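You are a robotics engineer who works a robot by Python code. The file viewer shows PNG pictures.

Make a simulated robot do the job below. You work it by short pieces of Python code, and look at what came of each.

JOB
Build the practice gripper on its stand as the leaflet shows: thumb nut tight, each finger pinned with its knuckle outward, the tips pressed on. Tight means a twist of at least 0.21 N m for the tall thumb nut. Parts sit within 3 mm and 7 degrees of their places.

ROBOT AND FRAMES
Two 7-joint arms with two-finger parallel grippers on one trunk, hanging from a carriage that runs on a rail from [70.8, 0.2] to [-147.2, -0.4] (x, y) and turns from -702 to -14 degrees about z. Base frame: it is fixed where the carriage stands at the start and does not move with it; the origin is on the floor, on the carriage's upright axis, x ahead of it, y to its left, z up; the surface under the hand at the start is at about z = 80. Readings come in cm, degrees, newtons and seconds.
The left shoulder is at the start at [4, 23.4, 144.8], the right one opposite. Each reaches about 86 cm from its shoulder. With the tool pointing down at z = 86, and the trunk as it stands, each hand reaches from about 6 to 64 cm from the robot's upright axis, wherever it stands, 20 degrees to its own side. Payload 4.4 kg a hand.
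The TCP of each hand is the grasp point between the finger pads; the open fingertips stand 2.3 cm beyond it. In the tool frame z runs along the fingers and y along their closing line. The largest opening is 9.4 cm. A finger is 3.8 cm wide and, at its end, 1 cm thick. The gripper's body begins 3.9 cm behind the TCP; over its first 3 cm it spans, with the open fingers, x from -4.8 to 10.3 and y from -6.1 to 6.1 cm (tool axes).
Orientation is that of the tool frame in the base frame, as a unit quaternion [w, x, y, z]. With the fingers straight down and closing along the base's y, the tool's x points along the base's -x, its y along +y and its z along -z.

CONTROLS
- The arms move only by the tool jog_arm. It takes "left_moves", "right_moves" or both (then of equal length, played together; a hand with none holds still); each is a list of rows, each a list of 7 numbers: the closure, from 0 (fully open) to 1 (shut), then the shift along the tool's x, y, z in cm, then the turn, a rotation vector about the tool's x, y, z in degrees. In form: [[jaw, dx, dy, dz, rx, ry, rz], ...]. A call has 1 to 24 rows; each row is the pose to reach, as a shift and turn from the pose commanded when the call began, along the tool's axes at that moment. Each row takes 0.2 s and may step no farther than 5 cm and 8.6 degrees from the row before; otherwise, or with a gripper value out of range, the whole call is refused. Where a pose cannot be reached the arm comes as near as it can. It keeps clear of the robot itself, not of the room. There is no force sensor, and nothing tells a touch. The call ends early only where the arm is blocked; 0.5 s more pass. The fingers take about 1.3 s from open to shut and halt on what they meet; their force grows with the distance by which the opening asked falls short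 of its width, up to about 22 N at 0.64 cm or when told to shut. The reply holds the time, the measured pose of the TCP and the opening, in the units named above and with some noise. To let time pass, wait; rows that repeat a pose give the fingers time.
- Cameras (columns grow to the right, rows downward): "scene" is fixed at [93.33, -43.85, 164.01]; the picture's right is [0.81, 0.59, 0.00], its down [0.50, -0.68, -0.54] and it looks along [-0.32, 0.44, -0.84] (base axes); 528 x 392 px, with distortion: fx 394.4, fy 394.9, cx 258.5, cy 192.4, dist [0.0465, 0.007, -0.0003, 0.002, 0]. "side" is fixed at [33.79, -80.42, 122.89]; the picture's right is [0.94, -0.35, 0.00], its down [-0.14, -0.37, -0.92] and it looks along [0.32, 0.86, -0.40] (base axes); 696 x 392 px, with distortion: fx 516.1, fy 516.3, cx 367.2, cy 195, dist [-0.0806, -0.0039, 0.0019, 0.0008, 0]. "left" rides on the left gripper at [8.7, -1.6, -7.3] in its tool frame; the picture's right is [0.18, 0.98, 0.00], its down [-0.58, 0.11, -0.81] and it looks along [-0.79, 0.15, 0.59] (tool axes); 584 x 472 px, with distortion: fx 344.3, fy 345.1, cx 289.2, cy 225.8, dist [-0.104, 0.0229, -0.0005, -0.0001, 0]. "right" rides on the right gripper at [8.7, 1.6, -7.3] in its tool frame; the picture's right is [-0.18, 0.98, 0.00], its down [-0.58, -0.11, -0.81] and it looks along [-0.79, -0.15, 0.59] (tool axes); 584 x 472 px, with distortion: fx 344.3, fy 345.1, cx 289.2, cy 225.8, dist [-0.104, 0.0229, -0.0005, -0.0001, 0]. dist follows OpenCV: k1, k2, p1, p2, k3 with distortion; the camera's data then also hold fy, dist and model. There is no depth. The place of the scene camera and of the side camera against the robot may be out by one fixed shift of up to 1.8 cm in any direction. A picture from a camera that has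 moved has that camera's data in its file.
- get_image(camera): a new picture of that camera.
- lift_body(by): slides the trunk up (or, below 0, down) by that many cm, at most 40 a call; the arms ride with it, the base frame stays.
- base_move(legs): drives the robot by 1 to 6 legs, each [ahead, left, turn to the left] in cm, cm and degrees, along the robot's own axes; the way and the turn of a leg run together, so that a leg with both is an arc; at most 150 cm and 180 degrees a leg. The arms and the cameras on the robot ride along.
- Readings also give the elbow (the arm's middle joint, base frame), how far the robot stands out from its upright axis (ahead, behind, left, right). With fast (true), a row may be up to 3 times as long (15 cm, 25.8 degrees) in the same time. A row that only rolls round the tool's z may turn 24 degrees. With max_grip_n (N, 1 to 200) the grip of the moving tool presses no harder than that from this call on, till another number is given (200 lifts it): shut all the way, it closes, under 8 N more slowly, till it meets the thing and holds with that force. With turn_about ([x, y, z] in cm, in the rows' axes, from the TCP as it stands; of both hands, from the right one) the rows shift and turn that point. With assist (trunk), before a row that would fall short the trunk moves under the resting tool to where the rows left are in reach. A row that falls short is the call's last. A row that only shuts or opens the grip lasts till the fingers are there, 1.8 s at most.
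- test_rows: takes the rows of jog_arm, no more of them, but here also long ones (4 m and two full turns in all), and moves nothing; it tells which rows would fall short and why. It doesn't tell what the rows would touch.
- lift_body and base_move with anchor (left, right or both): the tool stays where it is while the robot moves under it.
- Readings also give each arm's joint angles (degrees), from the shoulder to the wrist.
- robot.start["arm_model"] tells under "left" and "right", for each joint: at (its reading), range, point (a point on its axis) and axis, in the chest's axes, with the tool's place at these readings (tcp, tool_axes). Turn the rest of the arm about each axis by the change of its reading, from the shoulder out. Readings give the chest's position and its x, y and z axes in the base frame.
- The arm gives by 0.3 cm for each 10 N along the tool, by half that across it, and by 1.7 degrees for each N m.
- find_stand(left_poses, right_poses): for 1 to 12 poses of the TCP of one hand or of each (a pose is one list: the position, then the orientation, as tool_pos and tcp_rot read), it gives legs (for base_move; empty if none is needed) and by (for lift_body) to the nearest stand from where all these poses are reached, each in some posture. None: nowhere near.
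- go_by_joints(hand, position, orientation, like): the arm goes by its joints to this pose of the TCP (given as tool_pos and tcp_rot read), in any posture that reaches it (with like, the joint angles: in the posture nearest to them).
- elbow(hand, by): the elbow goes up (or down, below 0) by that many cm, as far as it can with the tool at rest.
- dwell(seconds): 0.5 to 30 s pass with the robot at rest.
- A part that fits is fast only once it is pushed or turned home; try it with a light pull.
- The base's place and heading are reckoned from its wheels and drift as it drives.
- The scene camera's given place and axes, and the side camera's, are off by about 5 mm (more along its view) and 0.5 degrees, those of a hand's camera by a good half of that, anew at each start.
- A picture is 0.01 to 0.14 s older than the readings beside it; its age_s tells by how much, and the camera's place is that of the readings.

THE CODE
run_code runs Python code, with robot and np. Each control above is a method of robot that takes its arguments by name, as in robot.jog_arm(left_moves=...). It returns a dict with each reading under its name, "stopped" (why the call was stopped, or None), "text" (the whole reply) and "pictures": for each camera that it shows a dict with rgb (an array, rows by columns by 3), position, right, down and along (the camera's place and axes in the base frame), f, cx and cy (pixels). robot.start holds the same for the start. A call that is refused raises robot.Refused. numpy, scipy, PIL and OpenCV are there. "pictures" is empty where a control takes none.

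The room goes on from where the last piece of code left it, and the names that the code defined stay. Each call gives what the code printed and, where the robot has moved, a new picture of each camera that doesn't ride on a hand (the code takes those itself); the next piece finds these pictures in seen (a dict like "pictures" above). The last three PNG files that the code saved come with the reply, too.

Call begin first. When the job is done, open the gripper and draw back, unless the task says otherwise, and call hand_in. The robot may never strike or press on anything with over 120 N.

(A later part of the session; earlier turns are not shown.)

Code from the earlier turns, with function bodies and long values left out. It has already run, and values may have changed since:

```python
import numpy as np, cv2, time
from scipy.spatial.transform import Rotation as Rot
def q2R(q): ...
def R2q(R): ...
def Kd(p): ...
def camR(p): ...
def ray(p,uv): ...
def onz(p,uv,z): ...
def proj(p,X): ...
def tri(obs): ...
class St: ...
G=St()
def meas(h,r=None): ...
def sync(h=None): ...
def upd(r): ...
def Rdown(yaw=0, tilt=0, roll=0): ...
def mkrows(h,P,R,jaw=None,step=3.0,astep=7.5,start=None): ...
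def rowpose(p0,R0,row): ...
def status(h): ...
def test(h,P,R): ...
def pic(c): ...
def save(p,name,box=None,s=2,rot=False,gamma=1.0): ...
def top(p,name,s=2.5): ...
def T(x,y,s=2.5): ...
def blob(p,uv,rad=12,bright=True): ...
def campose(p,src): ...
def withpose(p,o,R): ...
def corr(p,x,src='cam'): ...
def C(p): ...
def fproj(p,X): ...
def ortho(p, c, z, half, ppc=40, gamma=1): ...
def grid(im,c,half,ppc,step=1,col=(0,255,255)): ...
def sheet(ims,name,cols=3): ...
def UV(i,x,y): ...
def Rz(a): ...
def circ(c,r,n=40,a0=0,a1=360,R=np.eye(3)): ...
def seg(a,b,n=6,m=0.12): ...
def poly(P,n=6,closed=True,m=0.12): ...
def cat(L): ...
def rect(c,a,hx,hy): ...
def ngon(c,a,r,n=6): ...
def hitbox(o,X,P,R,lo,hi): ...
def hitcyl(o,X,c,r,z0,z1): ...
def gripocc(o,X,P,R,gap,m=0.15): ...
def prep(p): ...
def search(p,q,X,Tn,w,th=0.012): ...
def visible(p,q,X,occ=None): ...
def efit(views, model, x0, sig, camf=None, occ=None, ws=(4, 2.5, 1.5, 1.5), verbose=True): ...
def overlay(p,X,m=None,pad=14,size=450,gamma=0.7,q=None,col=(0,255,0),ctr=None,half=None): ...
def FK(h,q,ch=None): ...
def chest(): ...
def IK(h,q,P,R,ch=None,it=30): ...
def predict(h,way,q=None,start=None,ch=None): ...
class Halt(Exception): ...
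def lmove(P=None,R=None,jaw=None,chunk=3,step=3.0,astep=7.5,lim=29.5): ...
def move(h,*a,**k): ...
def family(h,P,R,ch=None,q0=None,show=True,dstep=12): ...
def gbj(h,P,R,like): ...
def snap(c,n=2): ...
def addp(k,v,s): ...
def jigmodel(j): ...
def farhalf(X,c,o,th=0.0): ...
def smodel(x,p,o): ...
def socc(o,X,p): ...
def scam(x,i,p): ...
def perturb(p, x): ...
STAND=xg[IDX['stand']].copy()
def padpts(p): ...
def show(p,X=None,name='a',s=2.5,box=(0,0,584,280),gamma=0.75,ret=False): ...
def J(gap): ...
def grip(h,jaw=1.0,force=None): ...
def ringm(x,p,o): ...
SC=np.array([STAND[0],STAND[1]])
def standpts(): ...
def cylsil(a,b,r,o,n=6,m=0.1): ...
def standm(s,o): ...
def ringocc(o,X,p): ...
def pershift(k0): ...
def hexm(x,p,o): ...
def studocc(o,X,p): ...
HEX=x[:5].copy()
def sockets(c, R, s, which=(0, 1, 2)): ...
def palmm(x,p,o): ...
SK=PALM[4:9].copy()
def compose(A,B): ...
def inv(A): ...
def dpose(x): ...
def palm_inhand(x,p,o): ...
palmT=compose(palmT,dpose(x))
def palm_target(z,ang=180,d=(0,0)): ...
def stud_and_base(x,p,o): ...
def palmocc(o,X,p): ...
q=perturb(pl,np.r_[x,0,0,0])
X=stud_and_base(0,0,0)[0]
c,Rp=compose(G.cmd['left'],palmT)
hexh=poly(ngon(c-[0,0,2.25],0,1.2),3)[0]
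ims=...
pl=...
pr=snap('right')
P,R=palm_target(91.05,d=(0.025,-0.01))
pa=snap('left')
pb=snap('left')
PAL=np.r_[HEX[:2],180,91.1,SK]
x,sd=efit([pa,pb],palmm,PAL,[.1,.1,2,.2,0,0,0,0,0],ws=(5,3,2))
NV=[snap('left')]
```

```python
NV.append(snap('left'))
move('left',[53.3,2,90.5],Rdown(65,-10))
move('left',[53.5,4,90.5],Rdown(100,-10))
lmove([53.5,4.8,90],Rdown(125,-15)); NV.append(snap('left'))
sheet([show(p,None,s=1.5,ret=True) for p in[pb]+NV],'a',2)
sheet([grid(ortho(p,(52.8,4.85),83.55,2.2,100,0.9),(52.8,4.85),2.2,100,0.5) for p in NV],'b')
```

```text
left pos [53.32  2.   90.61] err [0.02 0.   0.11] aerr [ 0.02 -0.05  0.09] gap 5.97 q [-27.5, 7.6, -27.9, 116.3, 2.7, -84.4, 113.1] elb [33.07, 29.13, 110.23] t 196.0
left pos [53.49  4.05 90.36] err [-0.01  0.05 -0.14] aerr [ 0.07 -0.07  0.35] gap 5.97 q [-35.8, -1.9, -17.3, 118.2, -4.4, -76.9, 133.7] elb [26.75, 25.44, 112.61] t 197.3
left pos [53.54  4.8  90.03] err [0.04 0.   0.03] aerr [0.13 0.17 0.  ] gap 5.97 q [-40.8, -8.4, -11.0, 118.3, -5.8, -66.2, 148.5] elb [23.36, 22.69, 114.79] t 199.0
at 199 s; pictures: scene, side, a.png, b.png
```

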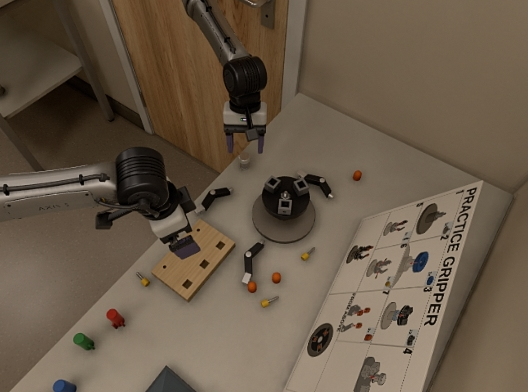

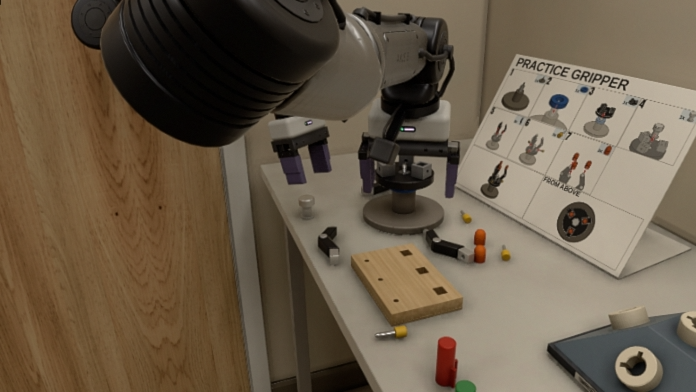

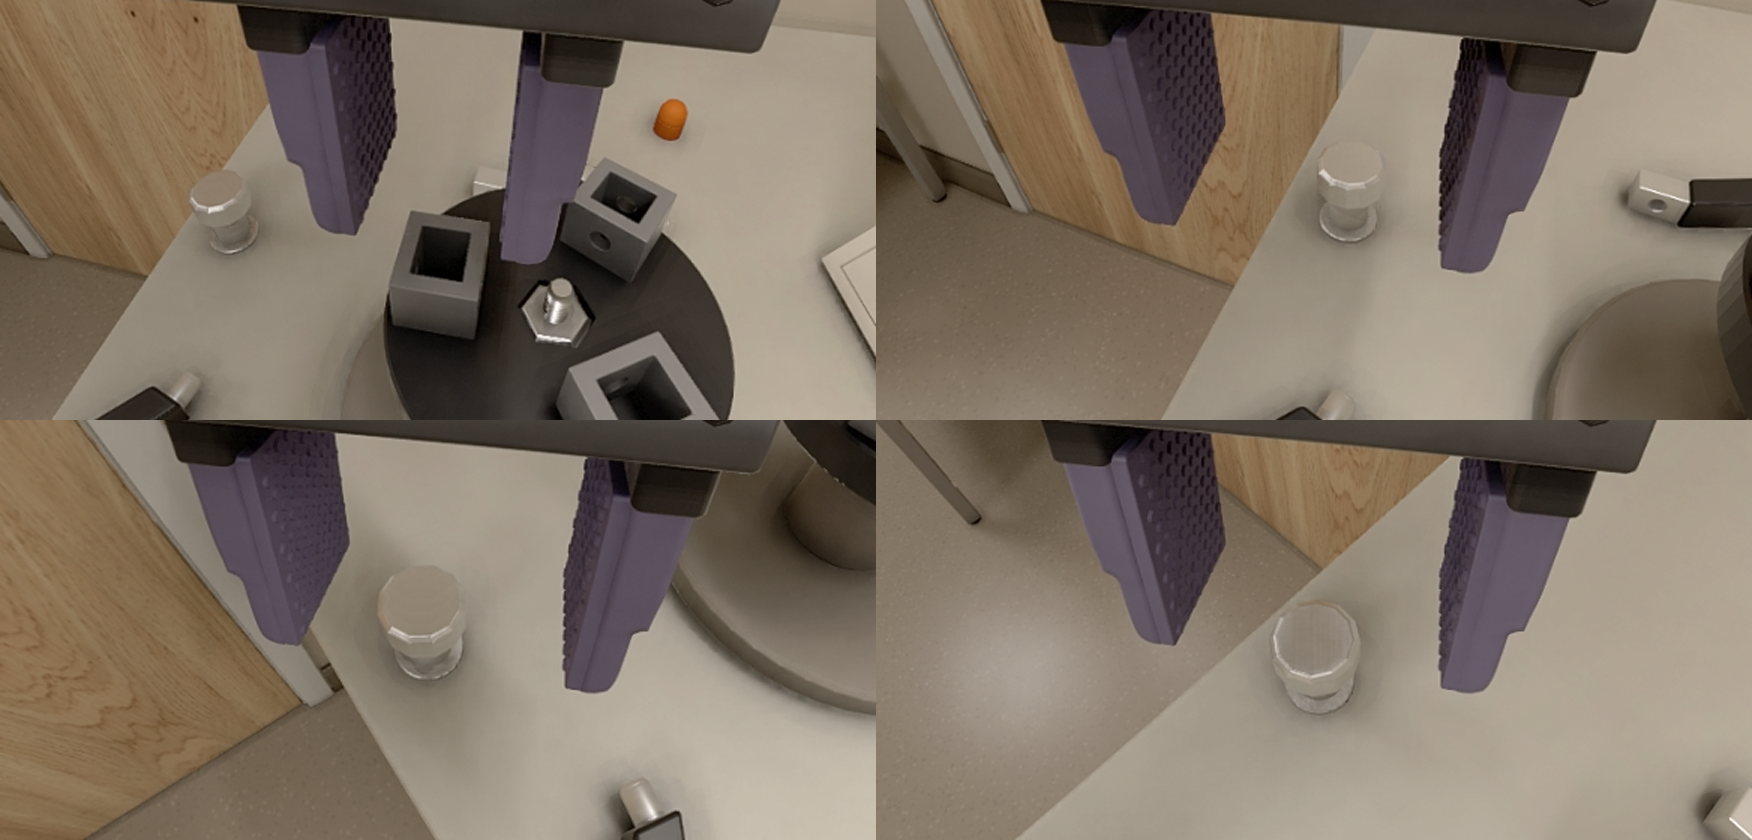

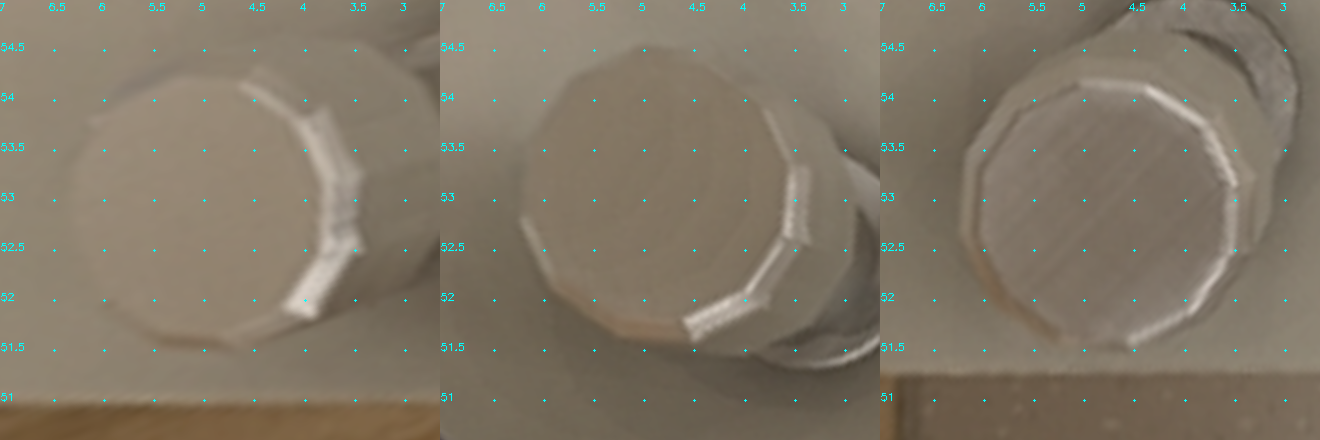

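```python
def nutm(x,p,o):
    # cx,cy,ang,ztop,Rtop(inner), zfl, Rfl
    a=poly(ngon([x[0],x[1],x[3]],x[2]+15,x[4],12),3,m=.25); b=circ([x[0],x[1],x[5]],x[6],40)
    X,Tn=cat([a,b]); return X,Tn,np.r_[~farhalf(a[0],x,o,-0.2),~farhalf(b[0],x,o,-0.45)]
vs=NV
x,sd=efit(vs,nutm,np.r_[52.87,4.75,0,83.8,1.22,80.05,1.25,np.zeros(9)],np.r_[.1,.1,3,.2,.1,.05,.1,[.04]*9],pershift(7),ws=(3,2,1.5)); print(x,sd[:7]); NUT=x[:7].copy()
ims=[overlay(p,*nutm(NUT,p,C(p)['position'])[::2],size=420,pad=20) for p in NV]
lmove([NUT[0],NUT[1],NUT[3]+3.2],Rdown(120+NUT[2]),jaw=J(4.2))
p=snap('left'); ims.append(overlay(p,*nutm(NUT,p,C(p)['position'])[::2],size=420,pad=30))
sheet(ims,'a',4)
```

```text
n [29, 27, 30] mad 0.141
[52.984  4.735 -1.262 83.819  1.242 80.075  1.292  0.003 -0.03  -0.024 -0.022  0.03   0.01   0.001  0.002 -0.002] [0.025 0.034 2.167 0.053 0.02  0.044 0.022]
left pos [53.12  4.83 86.9 ] err [ 0.136  0.095 -0.119] aerr [ 0.   -0.    0.18] gap 4.16 q [-34.5, -8.0, -14.3, 110.8, -14.7, -78.6, 149.5] elb [26.6, 21.55, 112.54] t 200.0
at 200 s; pictures: scene, side, a.png
```

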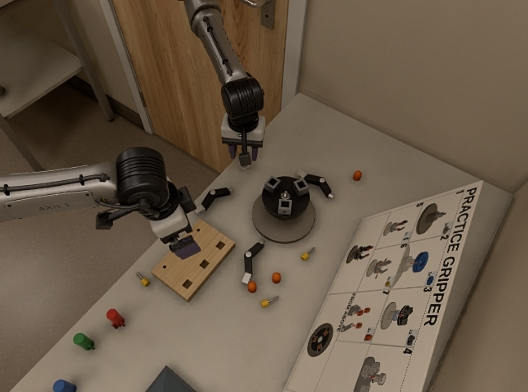

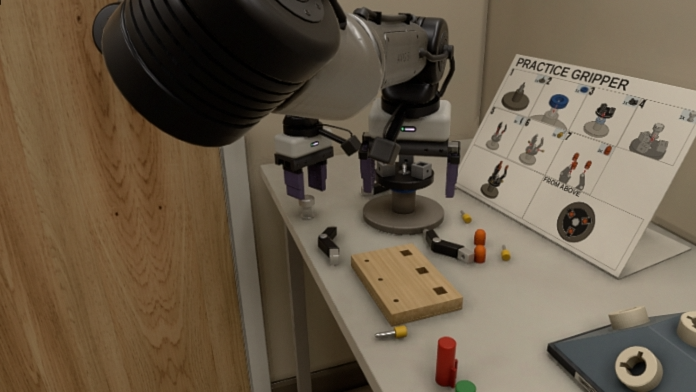

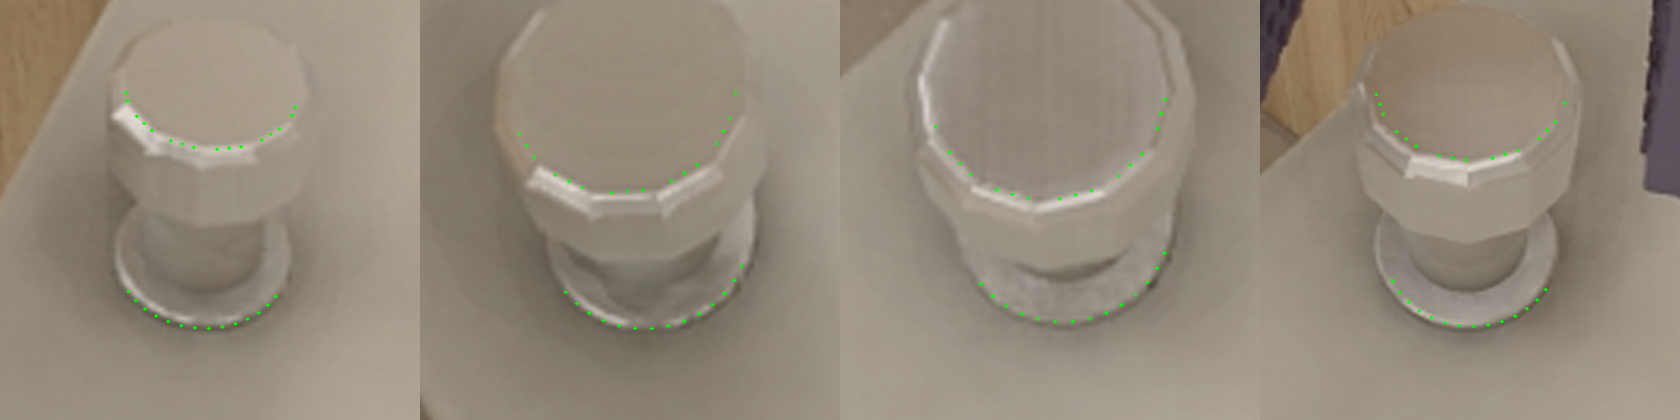

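```python
def servo(h,model,P,R,occ=None,sig=(.12,.12,.06),ws=(5,3,2),n=2,tol=0.035,step=1.0,bias=None):
    # bring the TRUE hand position to P (judged from the picture); returns picture and bias (true-cmd)
    b=np.zeros(3) if bias is None else np.array(bias)
    for k in range(n+1):
        move(h,np.array(P)-b,R,step=step,quiet=True); upd(robot.dwell(seconds=0.5)); p=snap(h)
        x,sd=efit([p],model,b,sig,pershift(0),occ,ws=ws,verbose=False)
        e=x-b; print('servo bias',x,'err',e,'sd',sd); b=x
        if np.abs(e).max()<tol: break
    q=perturb(p,np.r_[b,0,0,0]); p['fix']=(q['position'],camR(q)); p['true']=(p['cmd'][0]+b,p['cmd'][1])
    return p,b
p,b=servo('left',lambda x,p,o:nutm(NUT,p,o),[NUT[0],NUT[1],NUT[3]+1.05],Rdown(120+NUT[2]),sig=(.12,.12,.03),n=1)
grip('left',1,6); grip('left',1,200)
p1=snap('left')
move('left',G.cmd['left'][0]+[0,0,4],step=1.5)
p2=snap('left')
sheet([show(q,None,s=2,box=(130,20,450,280),ret=True) for q in(p,p1,p2)],'a',3)
```

```text
servo bias [-0.043  0.033  0.011] err [-0.043  0.033  0.011] sd [0.017 0.018 0.026]
servo bias [-0.033 -0.015  0.02 ] err [ 0.01  -0.048  0.009] sd [0.018 0.018 0.026]
grip left gap 2.92
grip left gap 2.88
left pos [53.    4.7  88.81] err [-0.027 -0.002 -0.048] aerr [0.   0.   0.18] gap 2.88 q [-35.4, -8.7, -14.6, 114.3, -15.4, -81.2, 148.6] elb [25.63, 21.22, 113.18] t 206.9
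at 207 s; pictures: scene, side, a.png
```

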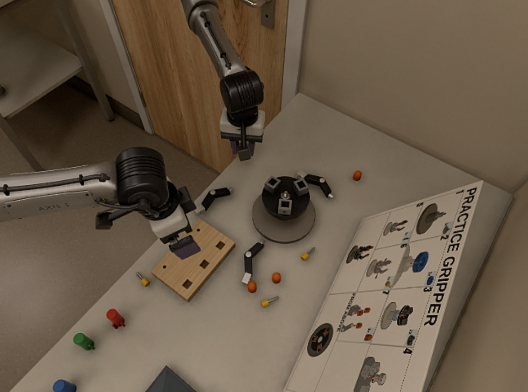

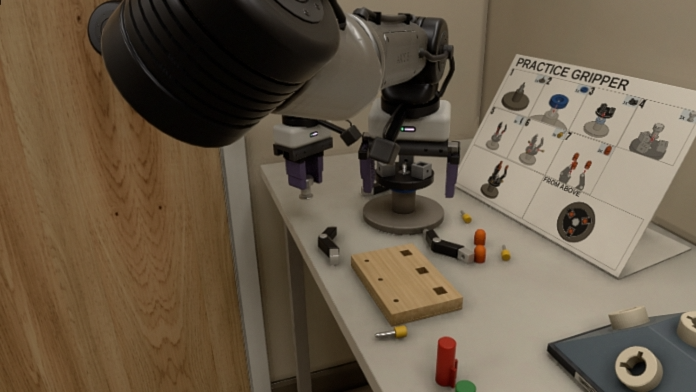

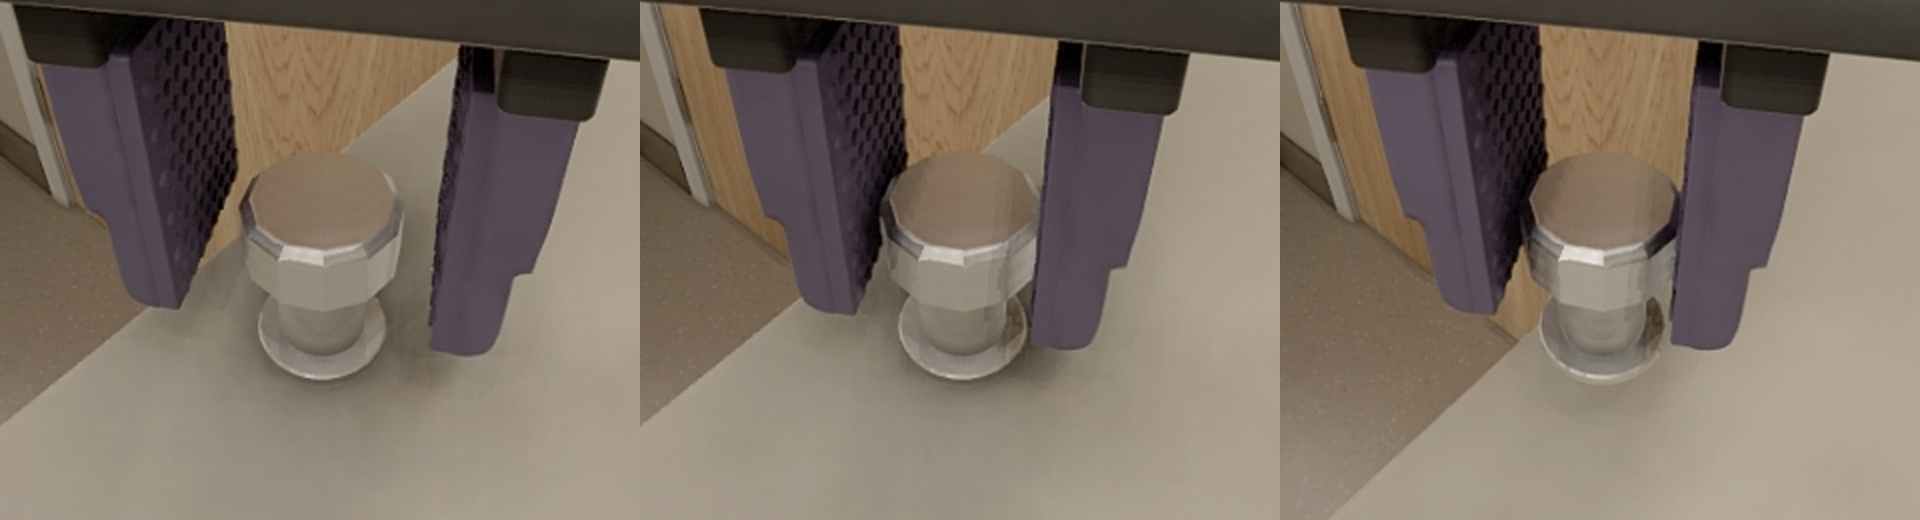

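```python
def nut_inhand(x,p,o):
    P,R=p['cmd']; c=P+R@[x[0],x[1],1.05+x[2]]; yaw=np.degrees(np.arctan2(-R[1,0],-R[0,0]))
    a=poly(ngon(c,yaw+15+x[3],x[4],12),3,m=.25); b=circ(c-[0,0,3.745],x[5],40)
    X,Tn=cat([a,b]); return X,Tn,np.r_[~farhalf(a[0],c,o,0.6),~farhalf(b[0],c,o,-0.1)]
for q in (p,p1,p2):
    x,sd=efit([q],nut_inhand,[0,0,0,0,1.25,1.29],[.1,.1,.02,2,.1,.1],ws=(3,2,1.5)); print(x,sd)
nutT=np.array([x[0],x[1],1.05+x[2]+3.745]); xn=x.copy()
im0=overlay(p2,*nut_inhand(x,p2,C(p2)['position'])[::2],size=560)
lmove([54,4,97],Rdown(120))
R=Rdown(120)
lmove(np.r_[HEX[:2],92.2]-R@nutT,R)
move('right',[60,-13,92],Rdown(55,22))
def socketsm(x,p,o): return palmm(PAL,p,o)
PAL=np.r_[69.545,-1.81,180,91.13,SK]
def nutocc(o,X,p):
    P,R=G.cmd['left']; c=P+R@nutT; return hitcyl(o,X,c,1.65,c[2]-0.1,c[2]+3.9)|(gripocc(o,X,P,R,G.last['left_finger_gap']) if p['cam']=='right' else False)
pl,b=servo('left',socketsm,np.r_[HEX[:2],90.55]-R@nutT,R,occ=nutocc)
pr=snap('right',3)
x,sd=efit([pr],socketsm,np.zeros(3),[.1]*3,pershift(0),nutocc,ws=(4,2)); print('right',x); q=perturb(pr,np.r_[x,0,0,0]); pr['fix']=(q['position'],camR(q))
X=np.r_[socketsm(0,0,0)[0],circ([*HEX[:2],90.55],1.29,24)[0]]
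sheet([im0,overlay(pl,X,size=560),overlay(pr,X,size=560)],'a')
```

```text
n [44] mad 0.156
[-0.124  0.031 -0.003 -0.673  1.317  1.343] [0.023 0.008 0.019 1.684 0.01  0.013]
n [36] mad 0.181
[-0.097 -0.014 -0.003 -0.339  1.309  1.327] [0.024 0.01  0.019 1.746 0.011 0.016]
n [33] mad 0.174
[-0.105 -0.021 -0.006 -0.267  1.316  1.33 ] [0.025 0.012 0.019 1.766 0.013 0.019]
left pos [54.07  3.99 97.08] err [ 0.07 -0.01  0.08] aerr [ 0.21  0.14 -0.  ] gap 2.88 q [-34.6, -7.7, -19.5, 127.9, -17.1, -96.4, 150.6] elb [26.55, 21.4, 112.63] t 208.1
left pos [69.6  -1.9  97.11] err [ 0.031 -0.004  0.121] aerr [-0.2   0.11 -0.  ] gap 2.88 q [-7.4, -10.2, -13.2, 110.1, -11.8, -104.7, 149.2] elb [41.95, 14.49, 108.13] t 210.5
right pos [ 60.07 -12.89  92.08] err [0.07 0.11 0.08] aerr [-0.01  0.06 -0.19] gap 9.41 q [19.2, 29.4, -74.0, 107.4, 27.9, -62.8, -3.7] elb [35.46, -42.11, 112.61] t 211.9
servo bias [-0.024 -0.065  0.003] err [-0.024 -0.065  0.003] sd [0.012 0.013 0.031]
servo bias [-0.054 -0.134  0.004] err [-0.03  -0.069  0.002] sd [0.013 0.013 0.031]
servo bias [-0.062 -0.066  0.003] err [-0.008  0.068 -0.001] sd [0.014 0.014 0.034]
n [76] mad 0.444
right [ 0.028 -0.048 -0.06 ]
at 215 s; pictures: scene, side, a.png
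```

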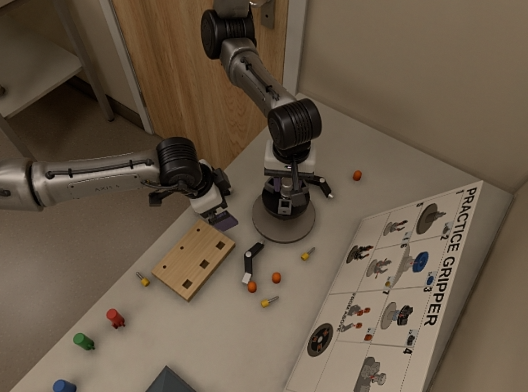

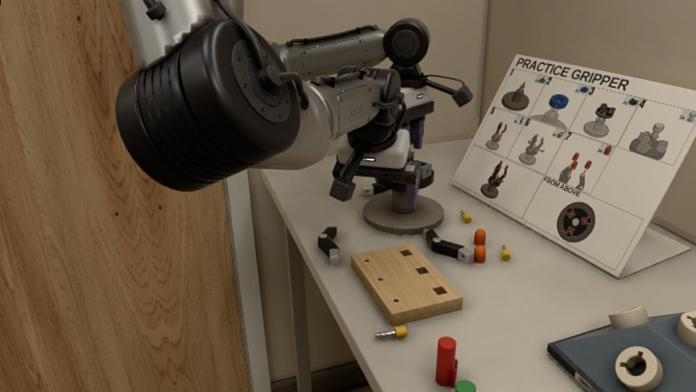

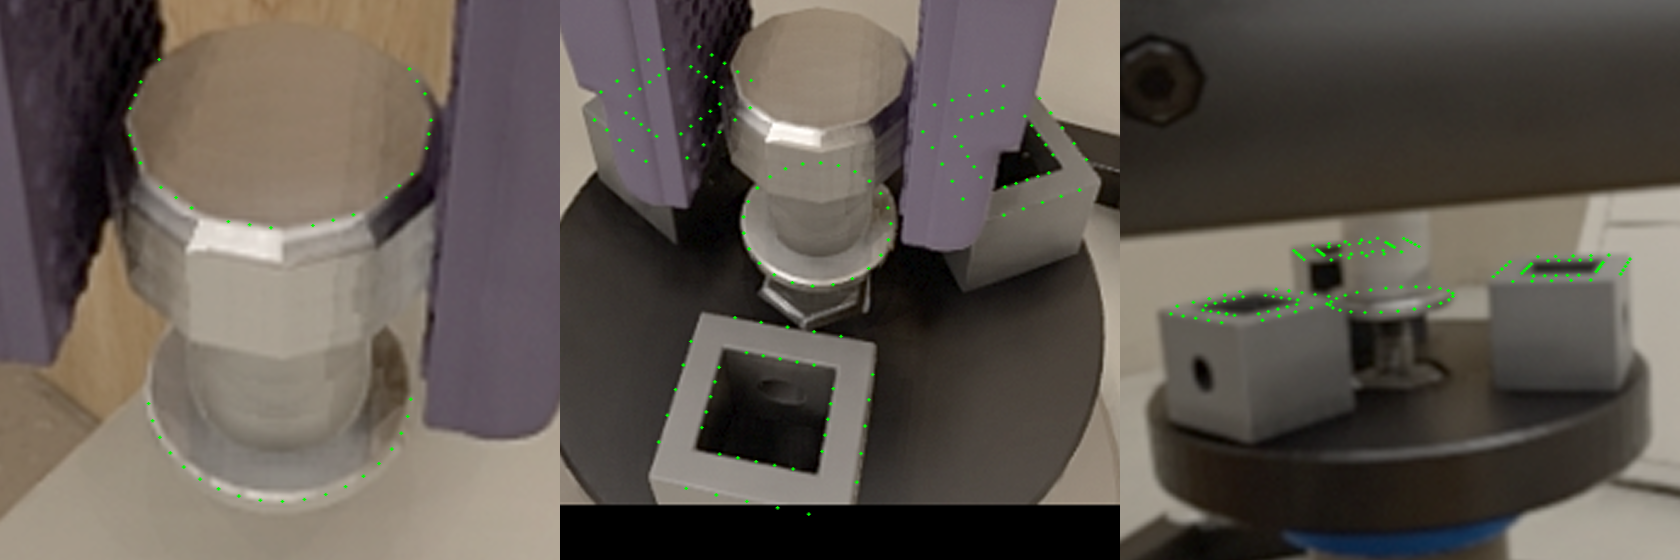

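```python
def measure(h,model,occ=None,b0=(0,0,0),sig=(.12,.12,.2),ws=(6,3,2),n=2):
    p=snap(h,n); x,sd=efit([p],model,b0,sig,pershift(0),occ,ws=ws,verbose=False)
    q=perturb(p,np.r_[x,0,0,0]); p['fix']=(q['position'],camR(q)); p['true']=(p['cmd'][0]+x,p['cmd'][1]); return p,x,sd
def stat2(x,p,o):
    a=socketsm(x,p,o); s=standm(STAND,o); n=90
    d=circ([*PAL[:2],88.8],5.2,60)
    return a[0],a[1],a[2]
bias=np.array([-0.06,-0.066,0])
R=Rdown(120)
for z in (90.25,90.0,89.8):
    move('left',np.r_[HEX[:2],z]-R@nutT-bias,R,step=0.3); upd(robot.dwell(seconds=0.5))
    pl,x,sd=measure('left',socketsm,nutocc,bias)
    xi,_=efit([{**pl,'fix':campose(pl,'cmd')}],nut_inhand,xn,[.1,.1,.05,2,0,0],ws=(3,2,1.5),verbose=False)
    print('bias',x,sd,'nut bottom',pl['true'][0]+R@nutT,'inhand',xi-xn)
pr=snap('right',3)
sheet([overlay(pl,X[:1],size=560,ctr=[*HEX[:2],91],half=110),overlay(pr,X[:1],size=560,ctr=[*HEX[:2],90],half=60)],'a')
```

```text
left pos [69.65 -1.94 95.22] err [ 0.021 -0.11   0.181] aerr [-0.1   0.06 -0.  ] gap 2.88 q [-7.8, -10.1, -12.6, 107.1, -11.6, -101.2, 149.3] elb [41.52, 14.53, 108.04] t 215.6
bias [-0.066 -0.065  0.073] [0.017 0.016 0.041] nut bottom [69.529 -1.794 90.323] inhand [ 0.017 -0.001 -0.003 -0.564  0.     0.   ]
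left pos [69.59 -1.93 94.81] err [-0.039 -0.1    0.021] aerr [-0.16 -0.04 -0.  ] gap 2.88 q [-7.9, -10.0, -12.5, 106.7, -11.6, -100.6, 149.3] elb [41.35, 14.23, 108.03] t 216.6
bias [-0.067 -0.07   0.062] [0.016 0.015 0.039] nut bottom [69.528 -1.799 90.062] inhand [ 0.014 -0.001 -0.    -0.615  0.     0.   ]
left pos [69.59 -1.88 94.69] err [-0.039 -0.05   0.101] aerr [-0.16 -0.04 -0.  ] gap 2.88 q [-7.9, -10.0, -12.4, 106.3, -11.6, -100.2, 149.3] elb [41.52, 14.79, 107.96] t 217.5
bias [-0.072 -0.064  0.044] [0.016 0.015 0.038] nut bottom [69.522 -1.793 89.844] inhand [ 0.017 -0.003 -0.002 -0.645  0.     0.   ]
at 218 s; pictures: scene, side, a.png
```

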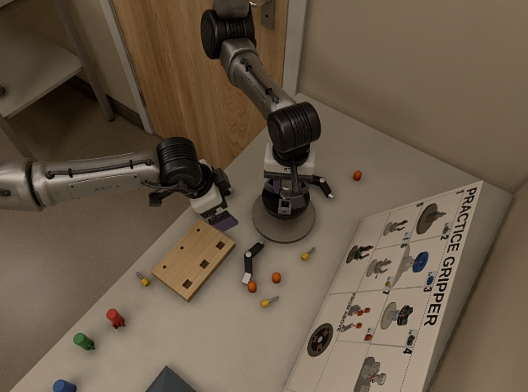

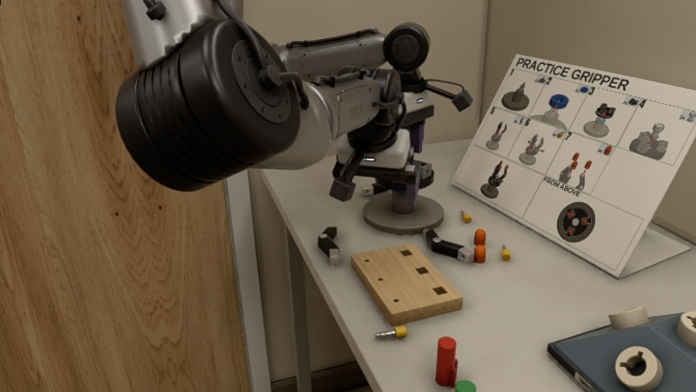

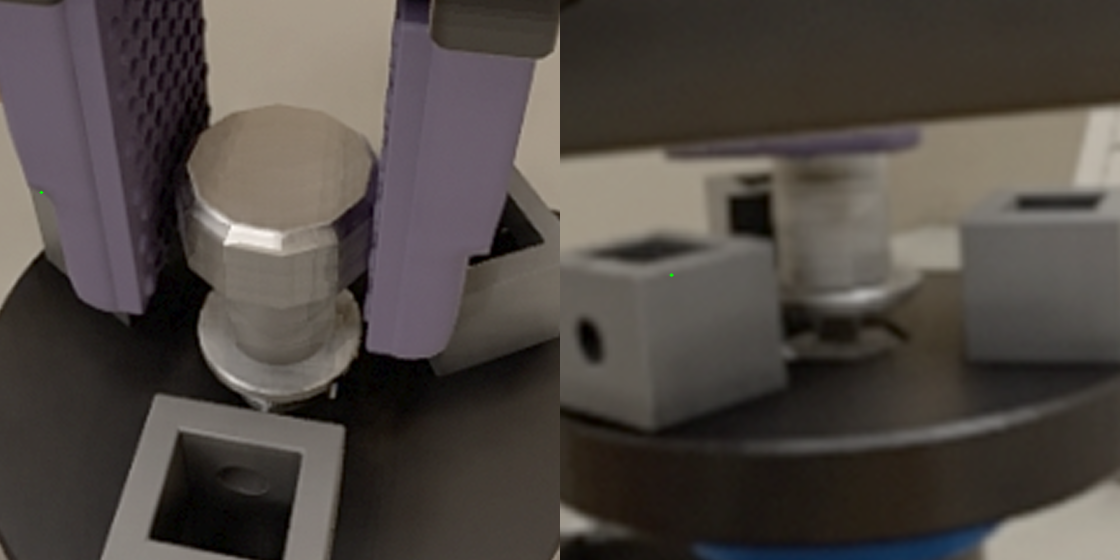

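```python
for z in (89.6,89.4,89.2,89.0):
    move('left',np.r_[HEX[:2],z]-R@nutT-bias,R,step=0.3); upd(robot.dwell(seconds=0.5))
    pl,x,sd=measure('left',socketsm,nutocc,bias)
    xi,_=efit([{**pl,'fix':campose(pl,'cmd')}],nut_inhand,xn,[.1,.1,.1,2,0,0],ws=(3,2,1.5),verbose=False)
    print('bias',x,sd,'nut bottom',pl['true'][0]+R@nutT,'inhand',xi-xn)
    if x[2]>0.15 or abs(xi[2]-xn[2])>0.06: break
pr=snap('right',3)
sheet([overlay(pl,X[:1],size=560,ctr=[*HEX[:2],91],half=110),overlay(pr,X[:1],size=560,ctr=[*HEX[:2],90],half=60)],'a')
```

```text
left pos [69.66 -1.81 94.49] err [0.031 0.02  0.101] aerr [-0.16 -0.04 -0.  ] gap 2.88 q [-8.0, -10.0, -12.4, 106.0, -11.5, -99.9, 149.3] elb [41.36, 14.57, 108.13] t 218.9
bias [-0.115 -0.062  0.028] [0.015 0.015 0.037] nut bottom [69.48  -1.791 89.628] inhand [ 0.064 -0.005 -0.026 -0.464  0.     0.   ]
left pos [69.67 -1.81 94.49] err [0.041 0.02  0.301] aerr [-0.2   0.11 -0.  ] gap 2.88 q [-8.0, -10.0, -12.3, 106.0, -11.4, -99.9, 149.3] elb [41.39, 14.81, 108.1] t 219.9
bias [-0.119 -0.058  0.217] [0.015 0.015 0.037] nut bottom [69.476 -1.786 89.617] inhand [ 0.062 -0.003 -0.022 -0.479  0.     0.   ]
at 220 s; pictures: scene, side, a.png
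```

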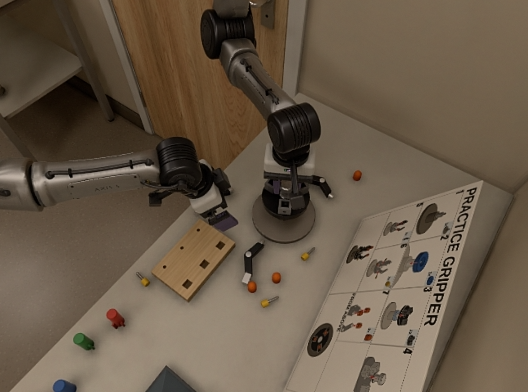

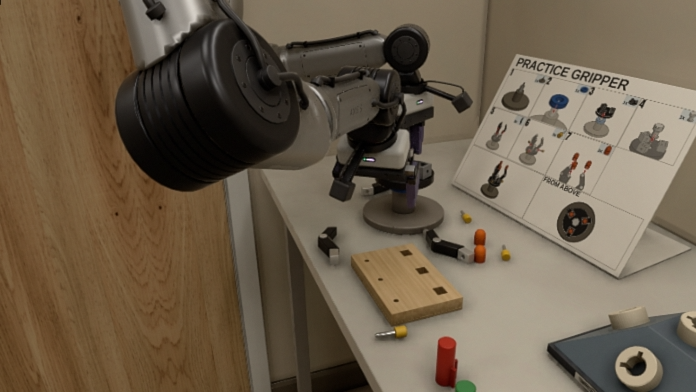

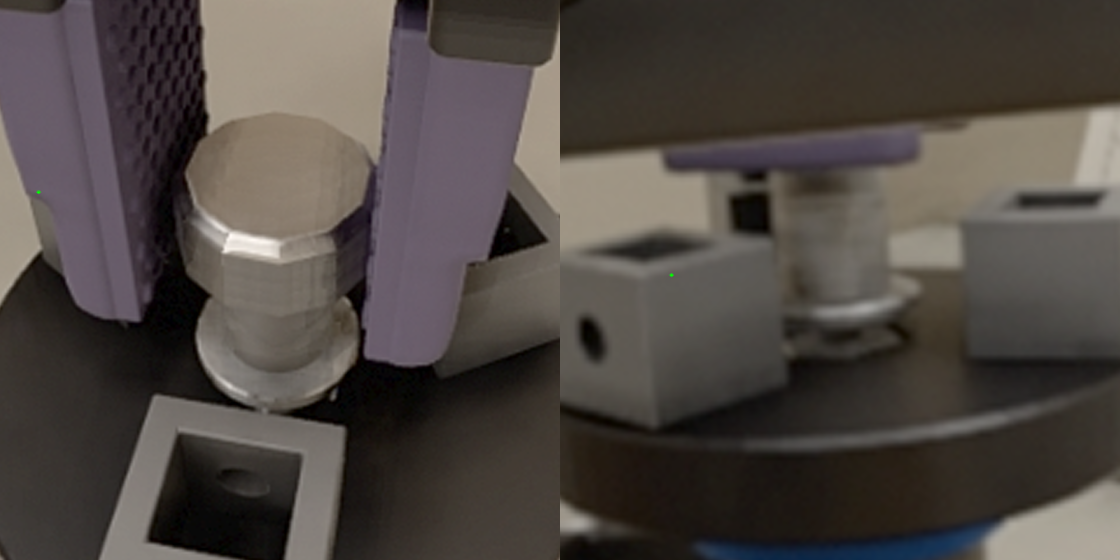

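```python
def path(h,poses,jaw=None,**kw):
    p0,R0=G.cmd[h]; j=G.jaw[h] if jaw is None else jaw
    rows=[[float(j)]+list(map(float,R0.T@(np.array(P)-p0)))+list(map(float,Rot.from_matrix(R0.T@R).as_rotvec(degrees=True))) for P,R in poses]
    r=upd(robot.jog_arm(**{h+'_moves':rows},**kw)); G.jaw[h]=j; G.cmd[h]=rowpose(p0,R0,rows[-1])
    if r.get('stopped'): print(r['text']); raise Halt('stopped')
    return r
def yawof(R): return np.degrees(np.arctan2(-R[1,0],-R[0,0]))
nutT=np.array([-0.09,-0.02,nutT[2]])
def turn(y0,y1,z0,z1,n=None,b=None,**kw):
    n=n or max(1,int(np.ceil(abs(y1-y0)/7.5))); b=bias if b is None else b
    return path('left',[(np.r_[HEX[:2],z0+(z1-z0)*t]-Rdown(y0+(y1-y0)*t)@nutT-b,Rdown(y0+(y1-y0)*t)) for t in np.arange(1,n+1)/n],**kw)
def nutlook():
    upd(robot.dwell(seconds=0.5)); pl=snap('left')
    x,sd=efit([pl],socketsm,np.r_[bias[:2],.1,0,0,0],[.12,.12,.2,0,0,1],lambda x,i,p:perturb(p,x),nutocc,ws=(6,3,2),verbose=False)
    xi,_=efit([pl],nut_inhand,xn,[.1,.1,.1,6,0,0],ws=(4,2,1.5),verbose=False)
    P,R=pl['cmd']
    print('yaw %.0f'%yawof(R),'bias',x[[0,1,2,5]].round(2),'nut z %.2f'%((P+x[:3]+R@nutT)[2]-(xi-xn)[2]),'inhand',(xi-xn)[:4].round(2),'gap',G.last['left_finger_gap'],'aerr z %.2f'%Rot.from_matrix(meas('left')[1]@R.T).as_rotvec(degrees=True)[2],'elb',G.last['left_elbow'],'q7',G.last['left_joint angles'][6])
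    return pl
move('right',[58,-18,94],Rdown(55,22))
ims=[]
for y in (120,90,60,30):
    turn(y,y-30,89.45,89.45); pl=nutlook(); ims.append(overlay(pl,X[:1],size=420,ctr=[*HEX[:2],91],half=110))
    if G.last['left_elbow'][1]>28: break
sheet(ims,'a',4)
```

```text
right pos [ 58.03 -17.91  93.96] err [ 0.03  0.09 -0.04] aerr [-0.17  0.08 -0.05] gap 9.41 q [19.1, 38.0, -72.4, 113.9, 31.4, -61.5, -5.3] elb [33.17, -46.24, 115.62] t 221.3
yaw 90 bias [-0.09 -0.09  0.2   0.09] nut z 89.61 inhand [-0.    0.01  0.04 -2.53] gap 2.88 aerr z 0.16 elb [44.55, 18.76, 107.47] q7 129.1
yaw 60 bias [-0.08 -0.07  0.14  0.11] nut z 89.53 inhand [-0.02  0.02  0.06 -2.77] gap 2.88 aerr z 0.10 elb [47.94, 22.58, 107.4] q7 108.9
yaw 30 bias [-0.08 -0.07  0.13  0.17] nut z 89.54 inhand [ 0.    0.01  0.04 -2.46] gap 2.88 aerr z 0.13 elb [51.91, 25.72, 107.91] q7 88.5
yaw -0 bias [-0.07 -0.08  0.11  0.08] nut z 89.53 inhand [ 0.01  0.    0.03 -2.01] gap 2.88 aerr z 0.00 elb [55.74, 27.61, 109.52] q7 67.2
at 228 s; pictures: scene, side, a.png
```

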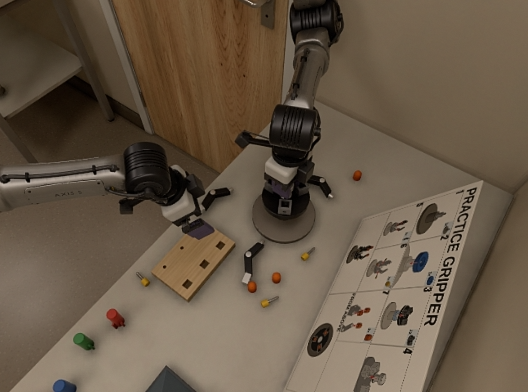

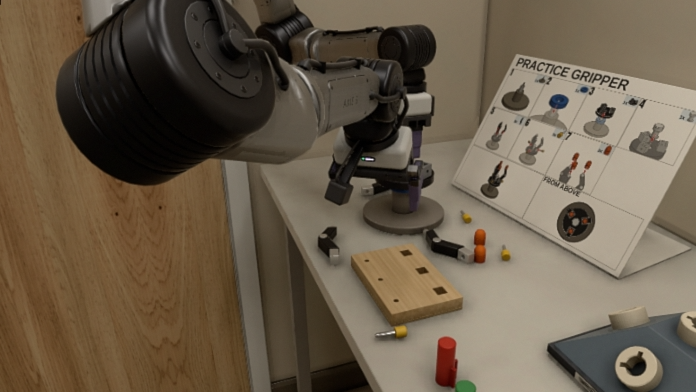

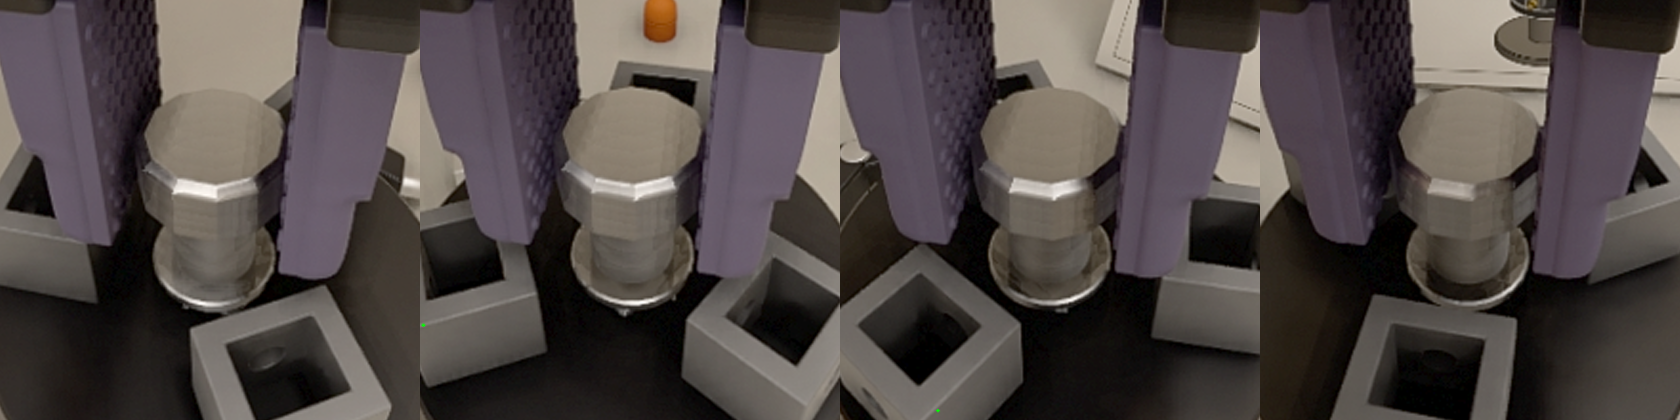

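```python
bias=np.array([-0.075,-0.075,0.04])
def nutz(pl):
    # nut bottom height from the picture, with the nut on the stud axis; also its angle
    x,sd=efit([pl],socketsm,np.r_[bias,0,0,0],[.12,.12,.2,0,0,1],lambda x,i,p:perturb(p,x),nutocc,ws=(6,3,2),verbose=False)
    q=perturb(pl,x); y=yawof(pl['cmd'][1])
    def m(v,p,o):
        c=np.r_[HEX[:2],v[0]+3.745]; a=poly(ngon(c,y+15+v[1],1.316,12),3,m=.25); b=circ(c-[0,0,3.745],1.33,40)
        X,Tn=cat([a,b]); return X,Tn,np.r_[~farhalf(a[0],c,o,0.6),~farhalf(b[0],c,o,-0.1)]
    v,_=efit([pl],m,[G.nz,0],[.2,8],lambda x,i,p:q,ws=(4,2,1.5),verbose=False)
    return v,x
def stroke(dz=0.08,y0=120,y1=0,force=200,look=True):
    y=yawof(G.cmd['left'][1])
    grip('left',J(4.0))
    turn(y,y0,G.nz,G.nz,n=max(1,int(np.ceil(abs(y0-y)/7.5))))
    grip('left',1,force)
    turn(y0,y1,G.nz,G.nz-dz)
    upd(robot.dwell(seconds=0.5)); pl=snap('left'); v,x=nutz(pl); G.nz=v[0]
    print('nut z %.2f'%v[0],'ang %.1f'%v[1],'bias',x[[0,1,2,5]].round(2),'gap',G.last['left_finger_gap'],'aerr z %.2f'%Rot.from_matrix(meas('left')[1]@pl['cmd'][1].T).as_rotvec(degrees=True)[2],'elb',G.last['left_elbow'])
    if G.last['left_elbow'][1]>29.5: raise Halt('elbow')
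    return pl
G.nz=89.52
print(nutz(pl))
ims=[]
for k in range(3):
    pl=stroke(); ims.append(overlay(pl,X[:1],size=420,ctr=[*HEX[:2],91],half=110))
pr=snap('right',3); ims.append(overlay(pr,X[:1],size=420,ctr=[*HEX[:2],90],half=50))
sheet(ims,'a',4)
```

```text
(array([89.525, -0.975]), array([-0.066, -0.083,  0.107,  0.   ,  0.   ,  0.08 ]))
grip left gap 3.99
grip left gap 2.88
nut z 89.48 ang -2.7 bias [-0.12 -0.09  0.03 -0.28] gap 2.88 aerr z -0.11 elb [55.79, 27.77, 109.31]
grip left gap 3.97
grip left gap 2.88
nut z 89.44 ang -1.6 bias [-0.13 -0.09 -0.   -0.2 ] gap 2.88 aerr z -0.11 elb [55.76, 27.92, 109.1]
grip left gap 3.95
grip left gap 2.91
nut z 89.40 ang -3.0 bias [-0.11 -0.1   0.03 -0.07] gap 2.91 aerr z -0.00 elb [56.1, 28.18, 109.6]
at 259 s; pictures: scene, side, a.png
```

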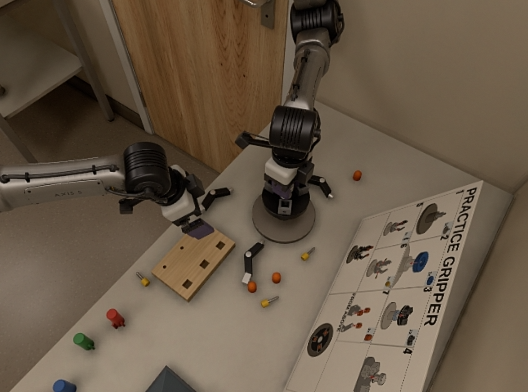

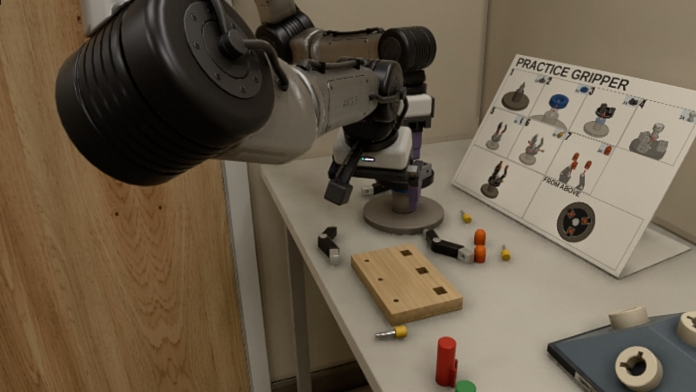

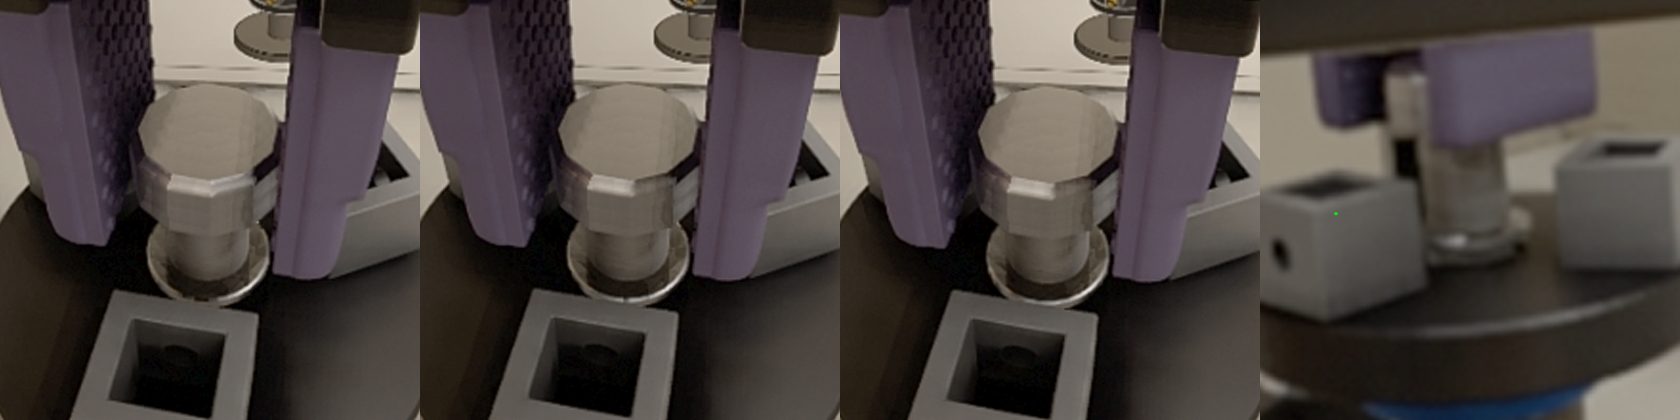

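```python
bias=np.array([-0.09,-0.085,0.02])
_grip=grip
def grip(h,jaw=1.0,force=None,quiet=False):
    kw={} if force is None else {'max_grip_n':force}
    r=upd(robot.jog_arm(**{h+'_moves':[[float(jaw),0,0,0,0,0,0]]},**kw)); G.jaw[h]=float(jaw)
    r=upd(robot.jog_arm(**{h+'_moves':[[float(jaw),0,0,0,0,0,0]]*2}))
    if not quiet: print('grip',h,'gap',r[h+'_finger_gap'])
    return r[h+'_finger_gap']
def stroke(dz=0.042,y0=120,y1=0,force=6,parts=2):
    y=yawof(G.cmd['left'][1])
    grip('left',J(4.0),quiet=True)
    turn(y,y0,G.nz,G.nz)
    g0=grip('left',1,force,quiet=True); ys=np.linspace(y0,y1,parts+1); z0=G.nz; bad=False
    for k in range(parts):
        turn(ys[k],ys[k+1],z0-dz*k/parts,z0-dz*(k+1)/parts)
        upd(robot.dwell(seconds=0.5)); pl=snap('left'); v,x=nutz(pl); g=G.last['left_finger_gap']
        print('yaw %.0f nut z %.2f'%(ys[k+1],v[0]),'ang %.1f'%v[1],'bias',x[[0,1,2,5]].round(2),'gap',g0,g,'elb y',G.last['left_elbow'][1])
        if abs(v[1]+1.5)>4.5 or abs(x[5])>1.2 or g>2.97: bad=True; break
    G.nz=v[0]
    if G.last['left_elbow'][1]>29.5: raise Halt('elbow')
    return pl,bad
ims=[]
for k in range(6):
    z0=G.nz; pl,bad=stroke()
    if bad or G.nz>z0-0.015: print('check'); break
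ims.append(overlay(pl,X[:1],size=420,ctr=[*HEX[:2],91],half=110))
pr=snap('right',3); ims.append(overlay(pr,X[:1],size=420,ctr=[*HEX[:2],90],half=50))
sheet(ims,'a',4)
```

```text
yaw 60 nut z 89.41 ang -2.0 bias [-0.14 -0.13  0.01 -0.22] gap 2.92 2.92 elb y 22.7
yaw 0 nut z 89.37 ang -0.9 bias [-0.07 -0.1   0.    0.  ] gap 2.92 2.92 elb y 28.14
yaw 60 nut z 89.37 ang 2.5 bias [-0.09 -0.05 -0.03  0.18] gap 2.91 2.91 elb y 22.66
yaw 0 nut z 89.31 ang 4.7 bias [ 0.01 -0.11 -0.02 -0.03] gap 2.91 2.97 elb y 27.74
check
at 283 s; pictures: scene, side, a.png
```

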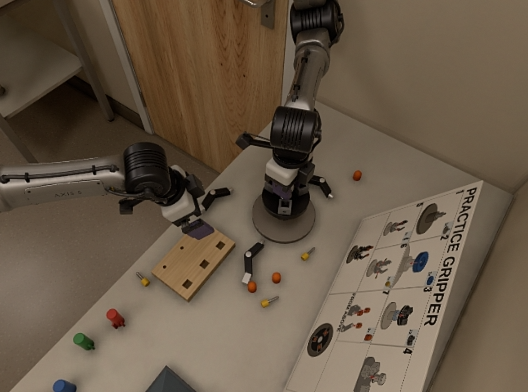

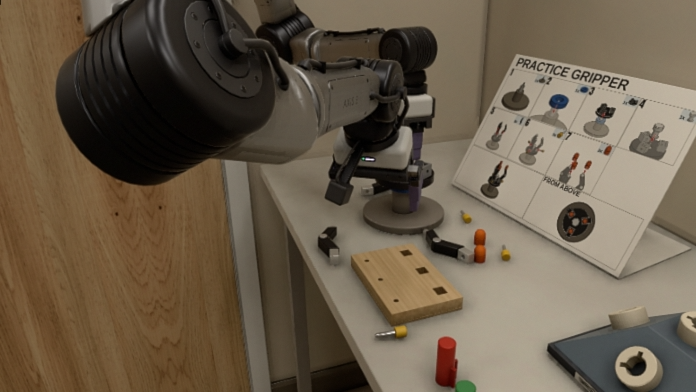

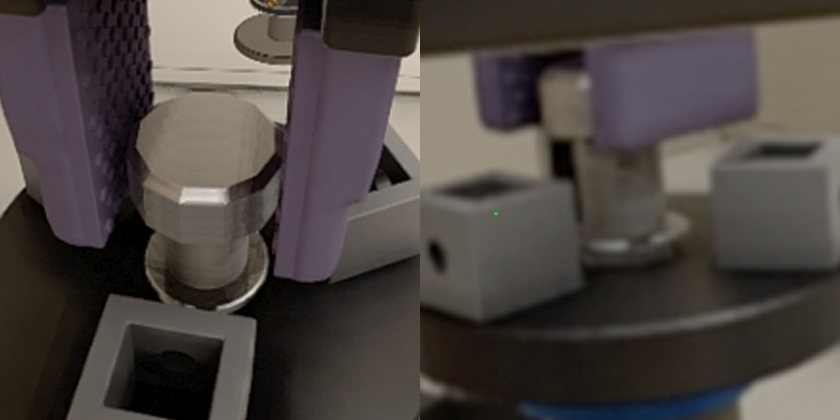

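```python
bias=np.array([-0.075,-0.085,0.02])
G.na=7.0
def stroke(dz=0.042,force=10,parts=2,span=120):
    y=yawof(G.cmd['left'][1]); a=(G.na+15)%30-15; y0=120+a; y1=y0-span
    grip('left',J(4.0),quiet=True)
    turn(y,y0,G.nz,G.nz)
    g0=grip('left',1,force,quiet=True); ys=np.linspace(y0,y1,parts+1); z0=G.nz; bad=False
    for k in range(parts):
        turn(ys[k],ys[k+1],z0-dz*k/parts,z0-dz*(k+1)/parts)
        upd(robot.dwell(seconds=0.5)); pl=snap('left'); v,x=nutz(pl); g=G.last['left_finger_gap']
        print('yaw %.0f nut z %.2f'%(ys[k+1],v[0]),'ang %.1f'%v[1],'bias',x[[0,1,2,5]].round(2),'gap',g0,g,'elb y',G.last['left_elbow'][1])
        G.na=ys[k+1]+v[1]+1.0
        if abs(v[1]+1.0)>6 or abs(x[5])>1.2 or g>g0+0.06: bad=True; break
    G.nz=v[0]
    if G.last['left_elbow'][1]>29.5: raise Halt('elbow')
    return pl,bad
ims=[]
for k in range(5):
    z0=G.nz; pl,bad=stroke()
    if bad or G.nz>z0-0.01: print('check'); break
ims.append(overlay(pl,X[:1],size=420,ctr=[*HEX[:2],91],half=110))
pr=snap('right',3); ims.append(overlay(pr,X[:1],size=420,ctr=[*HEX[:2],90],half=50))
sheet(ims,'a',4)
```

```text
yaw 67 nut z 89.34 ang 0.5 bias [-0.12 -0.13 -0.01  0.25] gap 2.92 2.92 elb y 22.62
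yaw 7 nut z 89.26 ang 0.7 bias [-0.11 -0.11 -0.02  0.24] gap 2.92 2.92 elb y 27.78
yaw 69 nut z 89.29 ang -1.1 bias [-0.12 -0.13 -0.03  0.21] gap 2.89 2.89 elb y 22.27
yaw 9 nut z 89.23 ang -0.2 bias [-0.12 -0.11 -0.02 -0.09] gap 2.89 2.89 elb y 28.13
yaw 70 nut z 89.25 ang -1.0 bias [-0.13 -0.15 -0.03  0.12] gap 2.9 2.9 elb y 22.49
yaw 10 nut z 89.19 ang 4.2 bias [-0.11 -0.1  -0.03 -0.1 ] gap 2.9 2.9 elb y 27.65
yaw 75 nut z 89.22 ang -0.7 bias [-0.13 -0.17  0.06  0.17] gap 2.92 2.92 elb y 22.44
yaw 15 nut z 89.14 ang 0.3 bias [-0.14 -0.11  0.04 -0.25] gap 2.92 2.92 elb y 27.54
yaw 46 nut z 89.15 ang -0.0 bias [-0.14 -0.14 -0.04 -0.18] gap 2.92 2.92 elb y 25.5
yaw -14 nut z 89.11 ang 1.4 bias [-0.08 -0.11 -0.05  0.25] gap 2.92 2.92 elb y 29.23
at 341 s; pictures: scene, side, a.png
```

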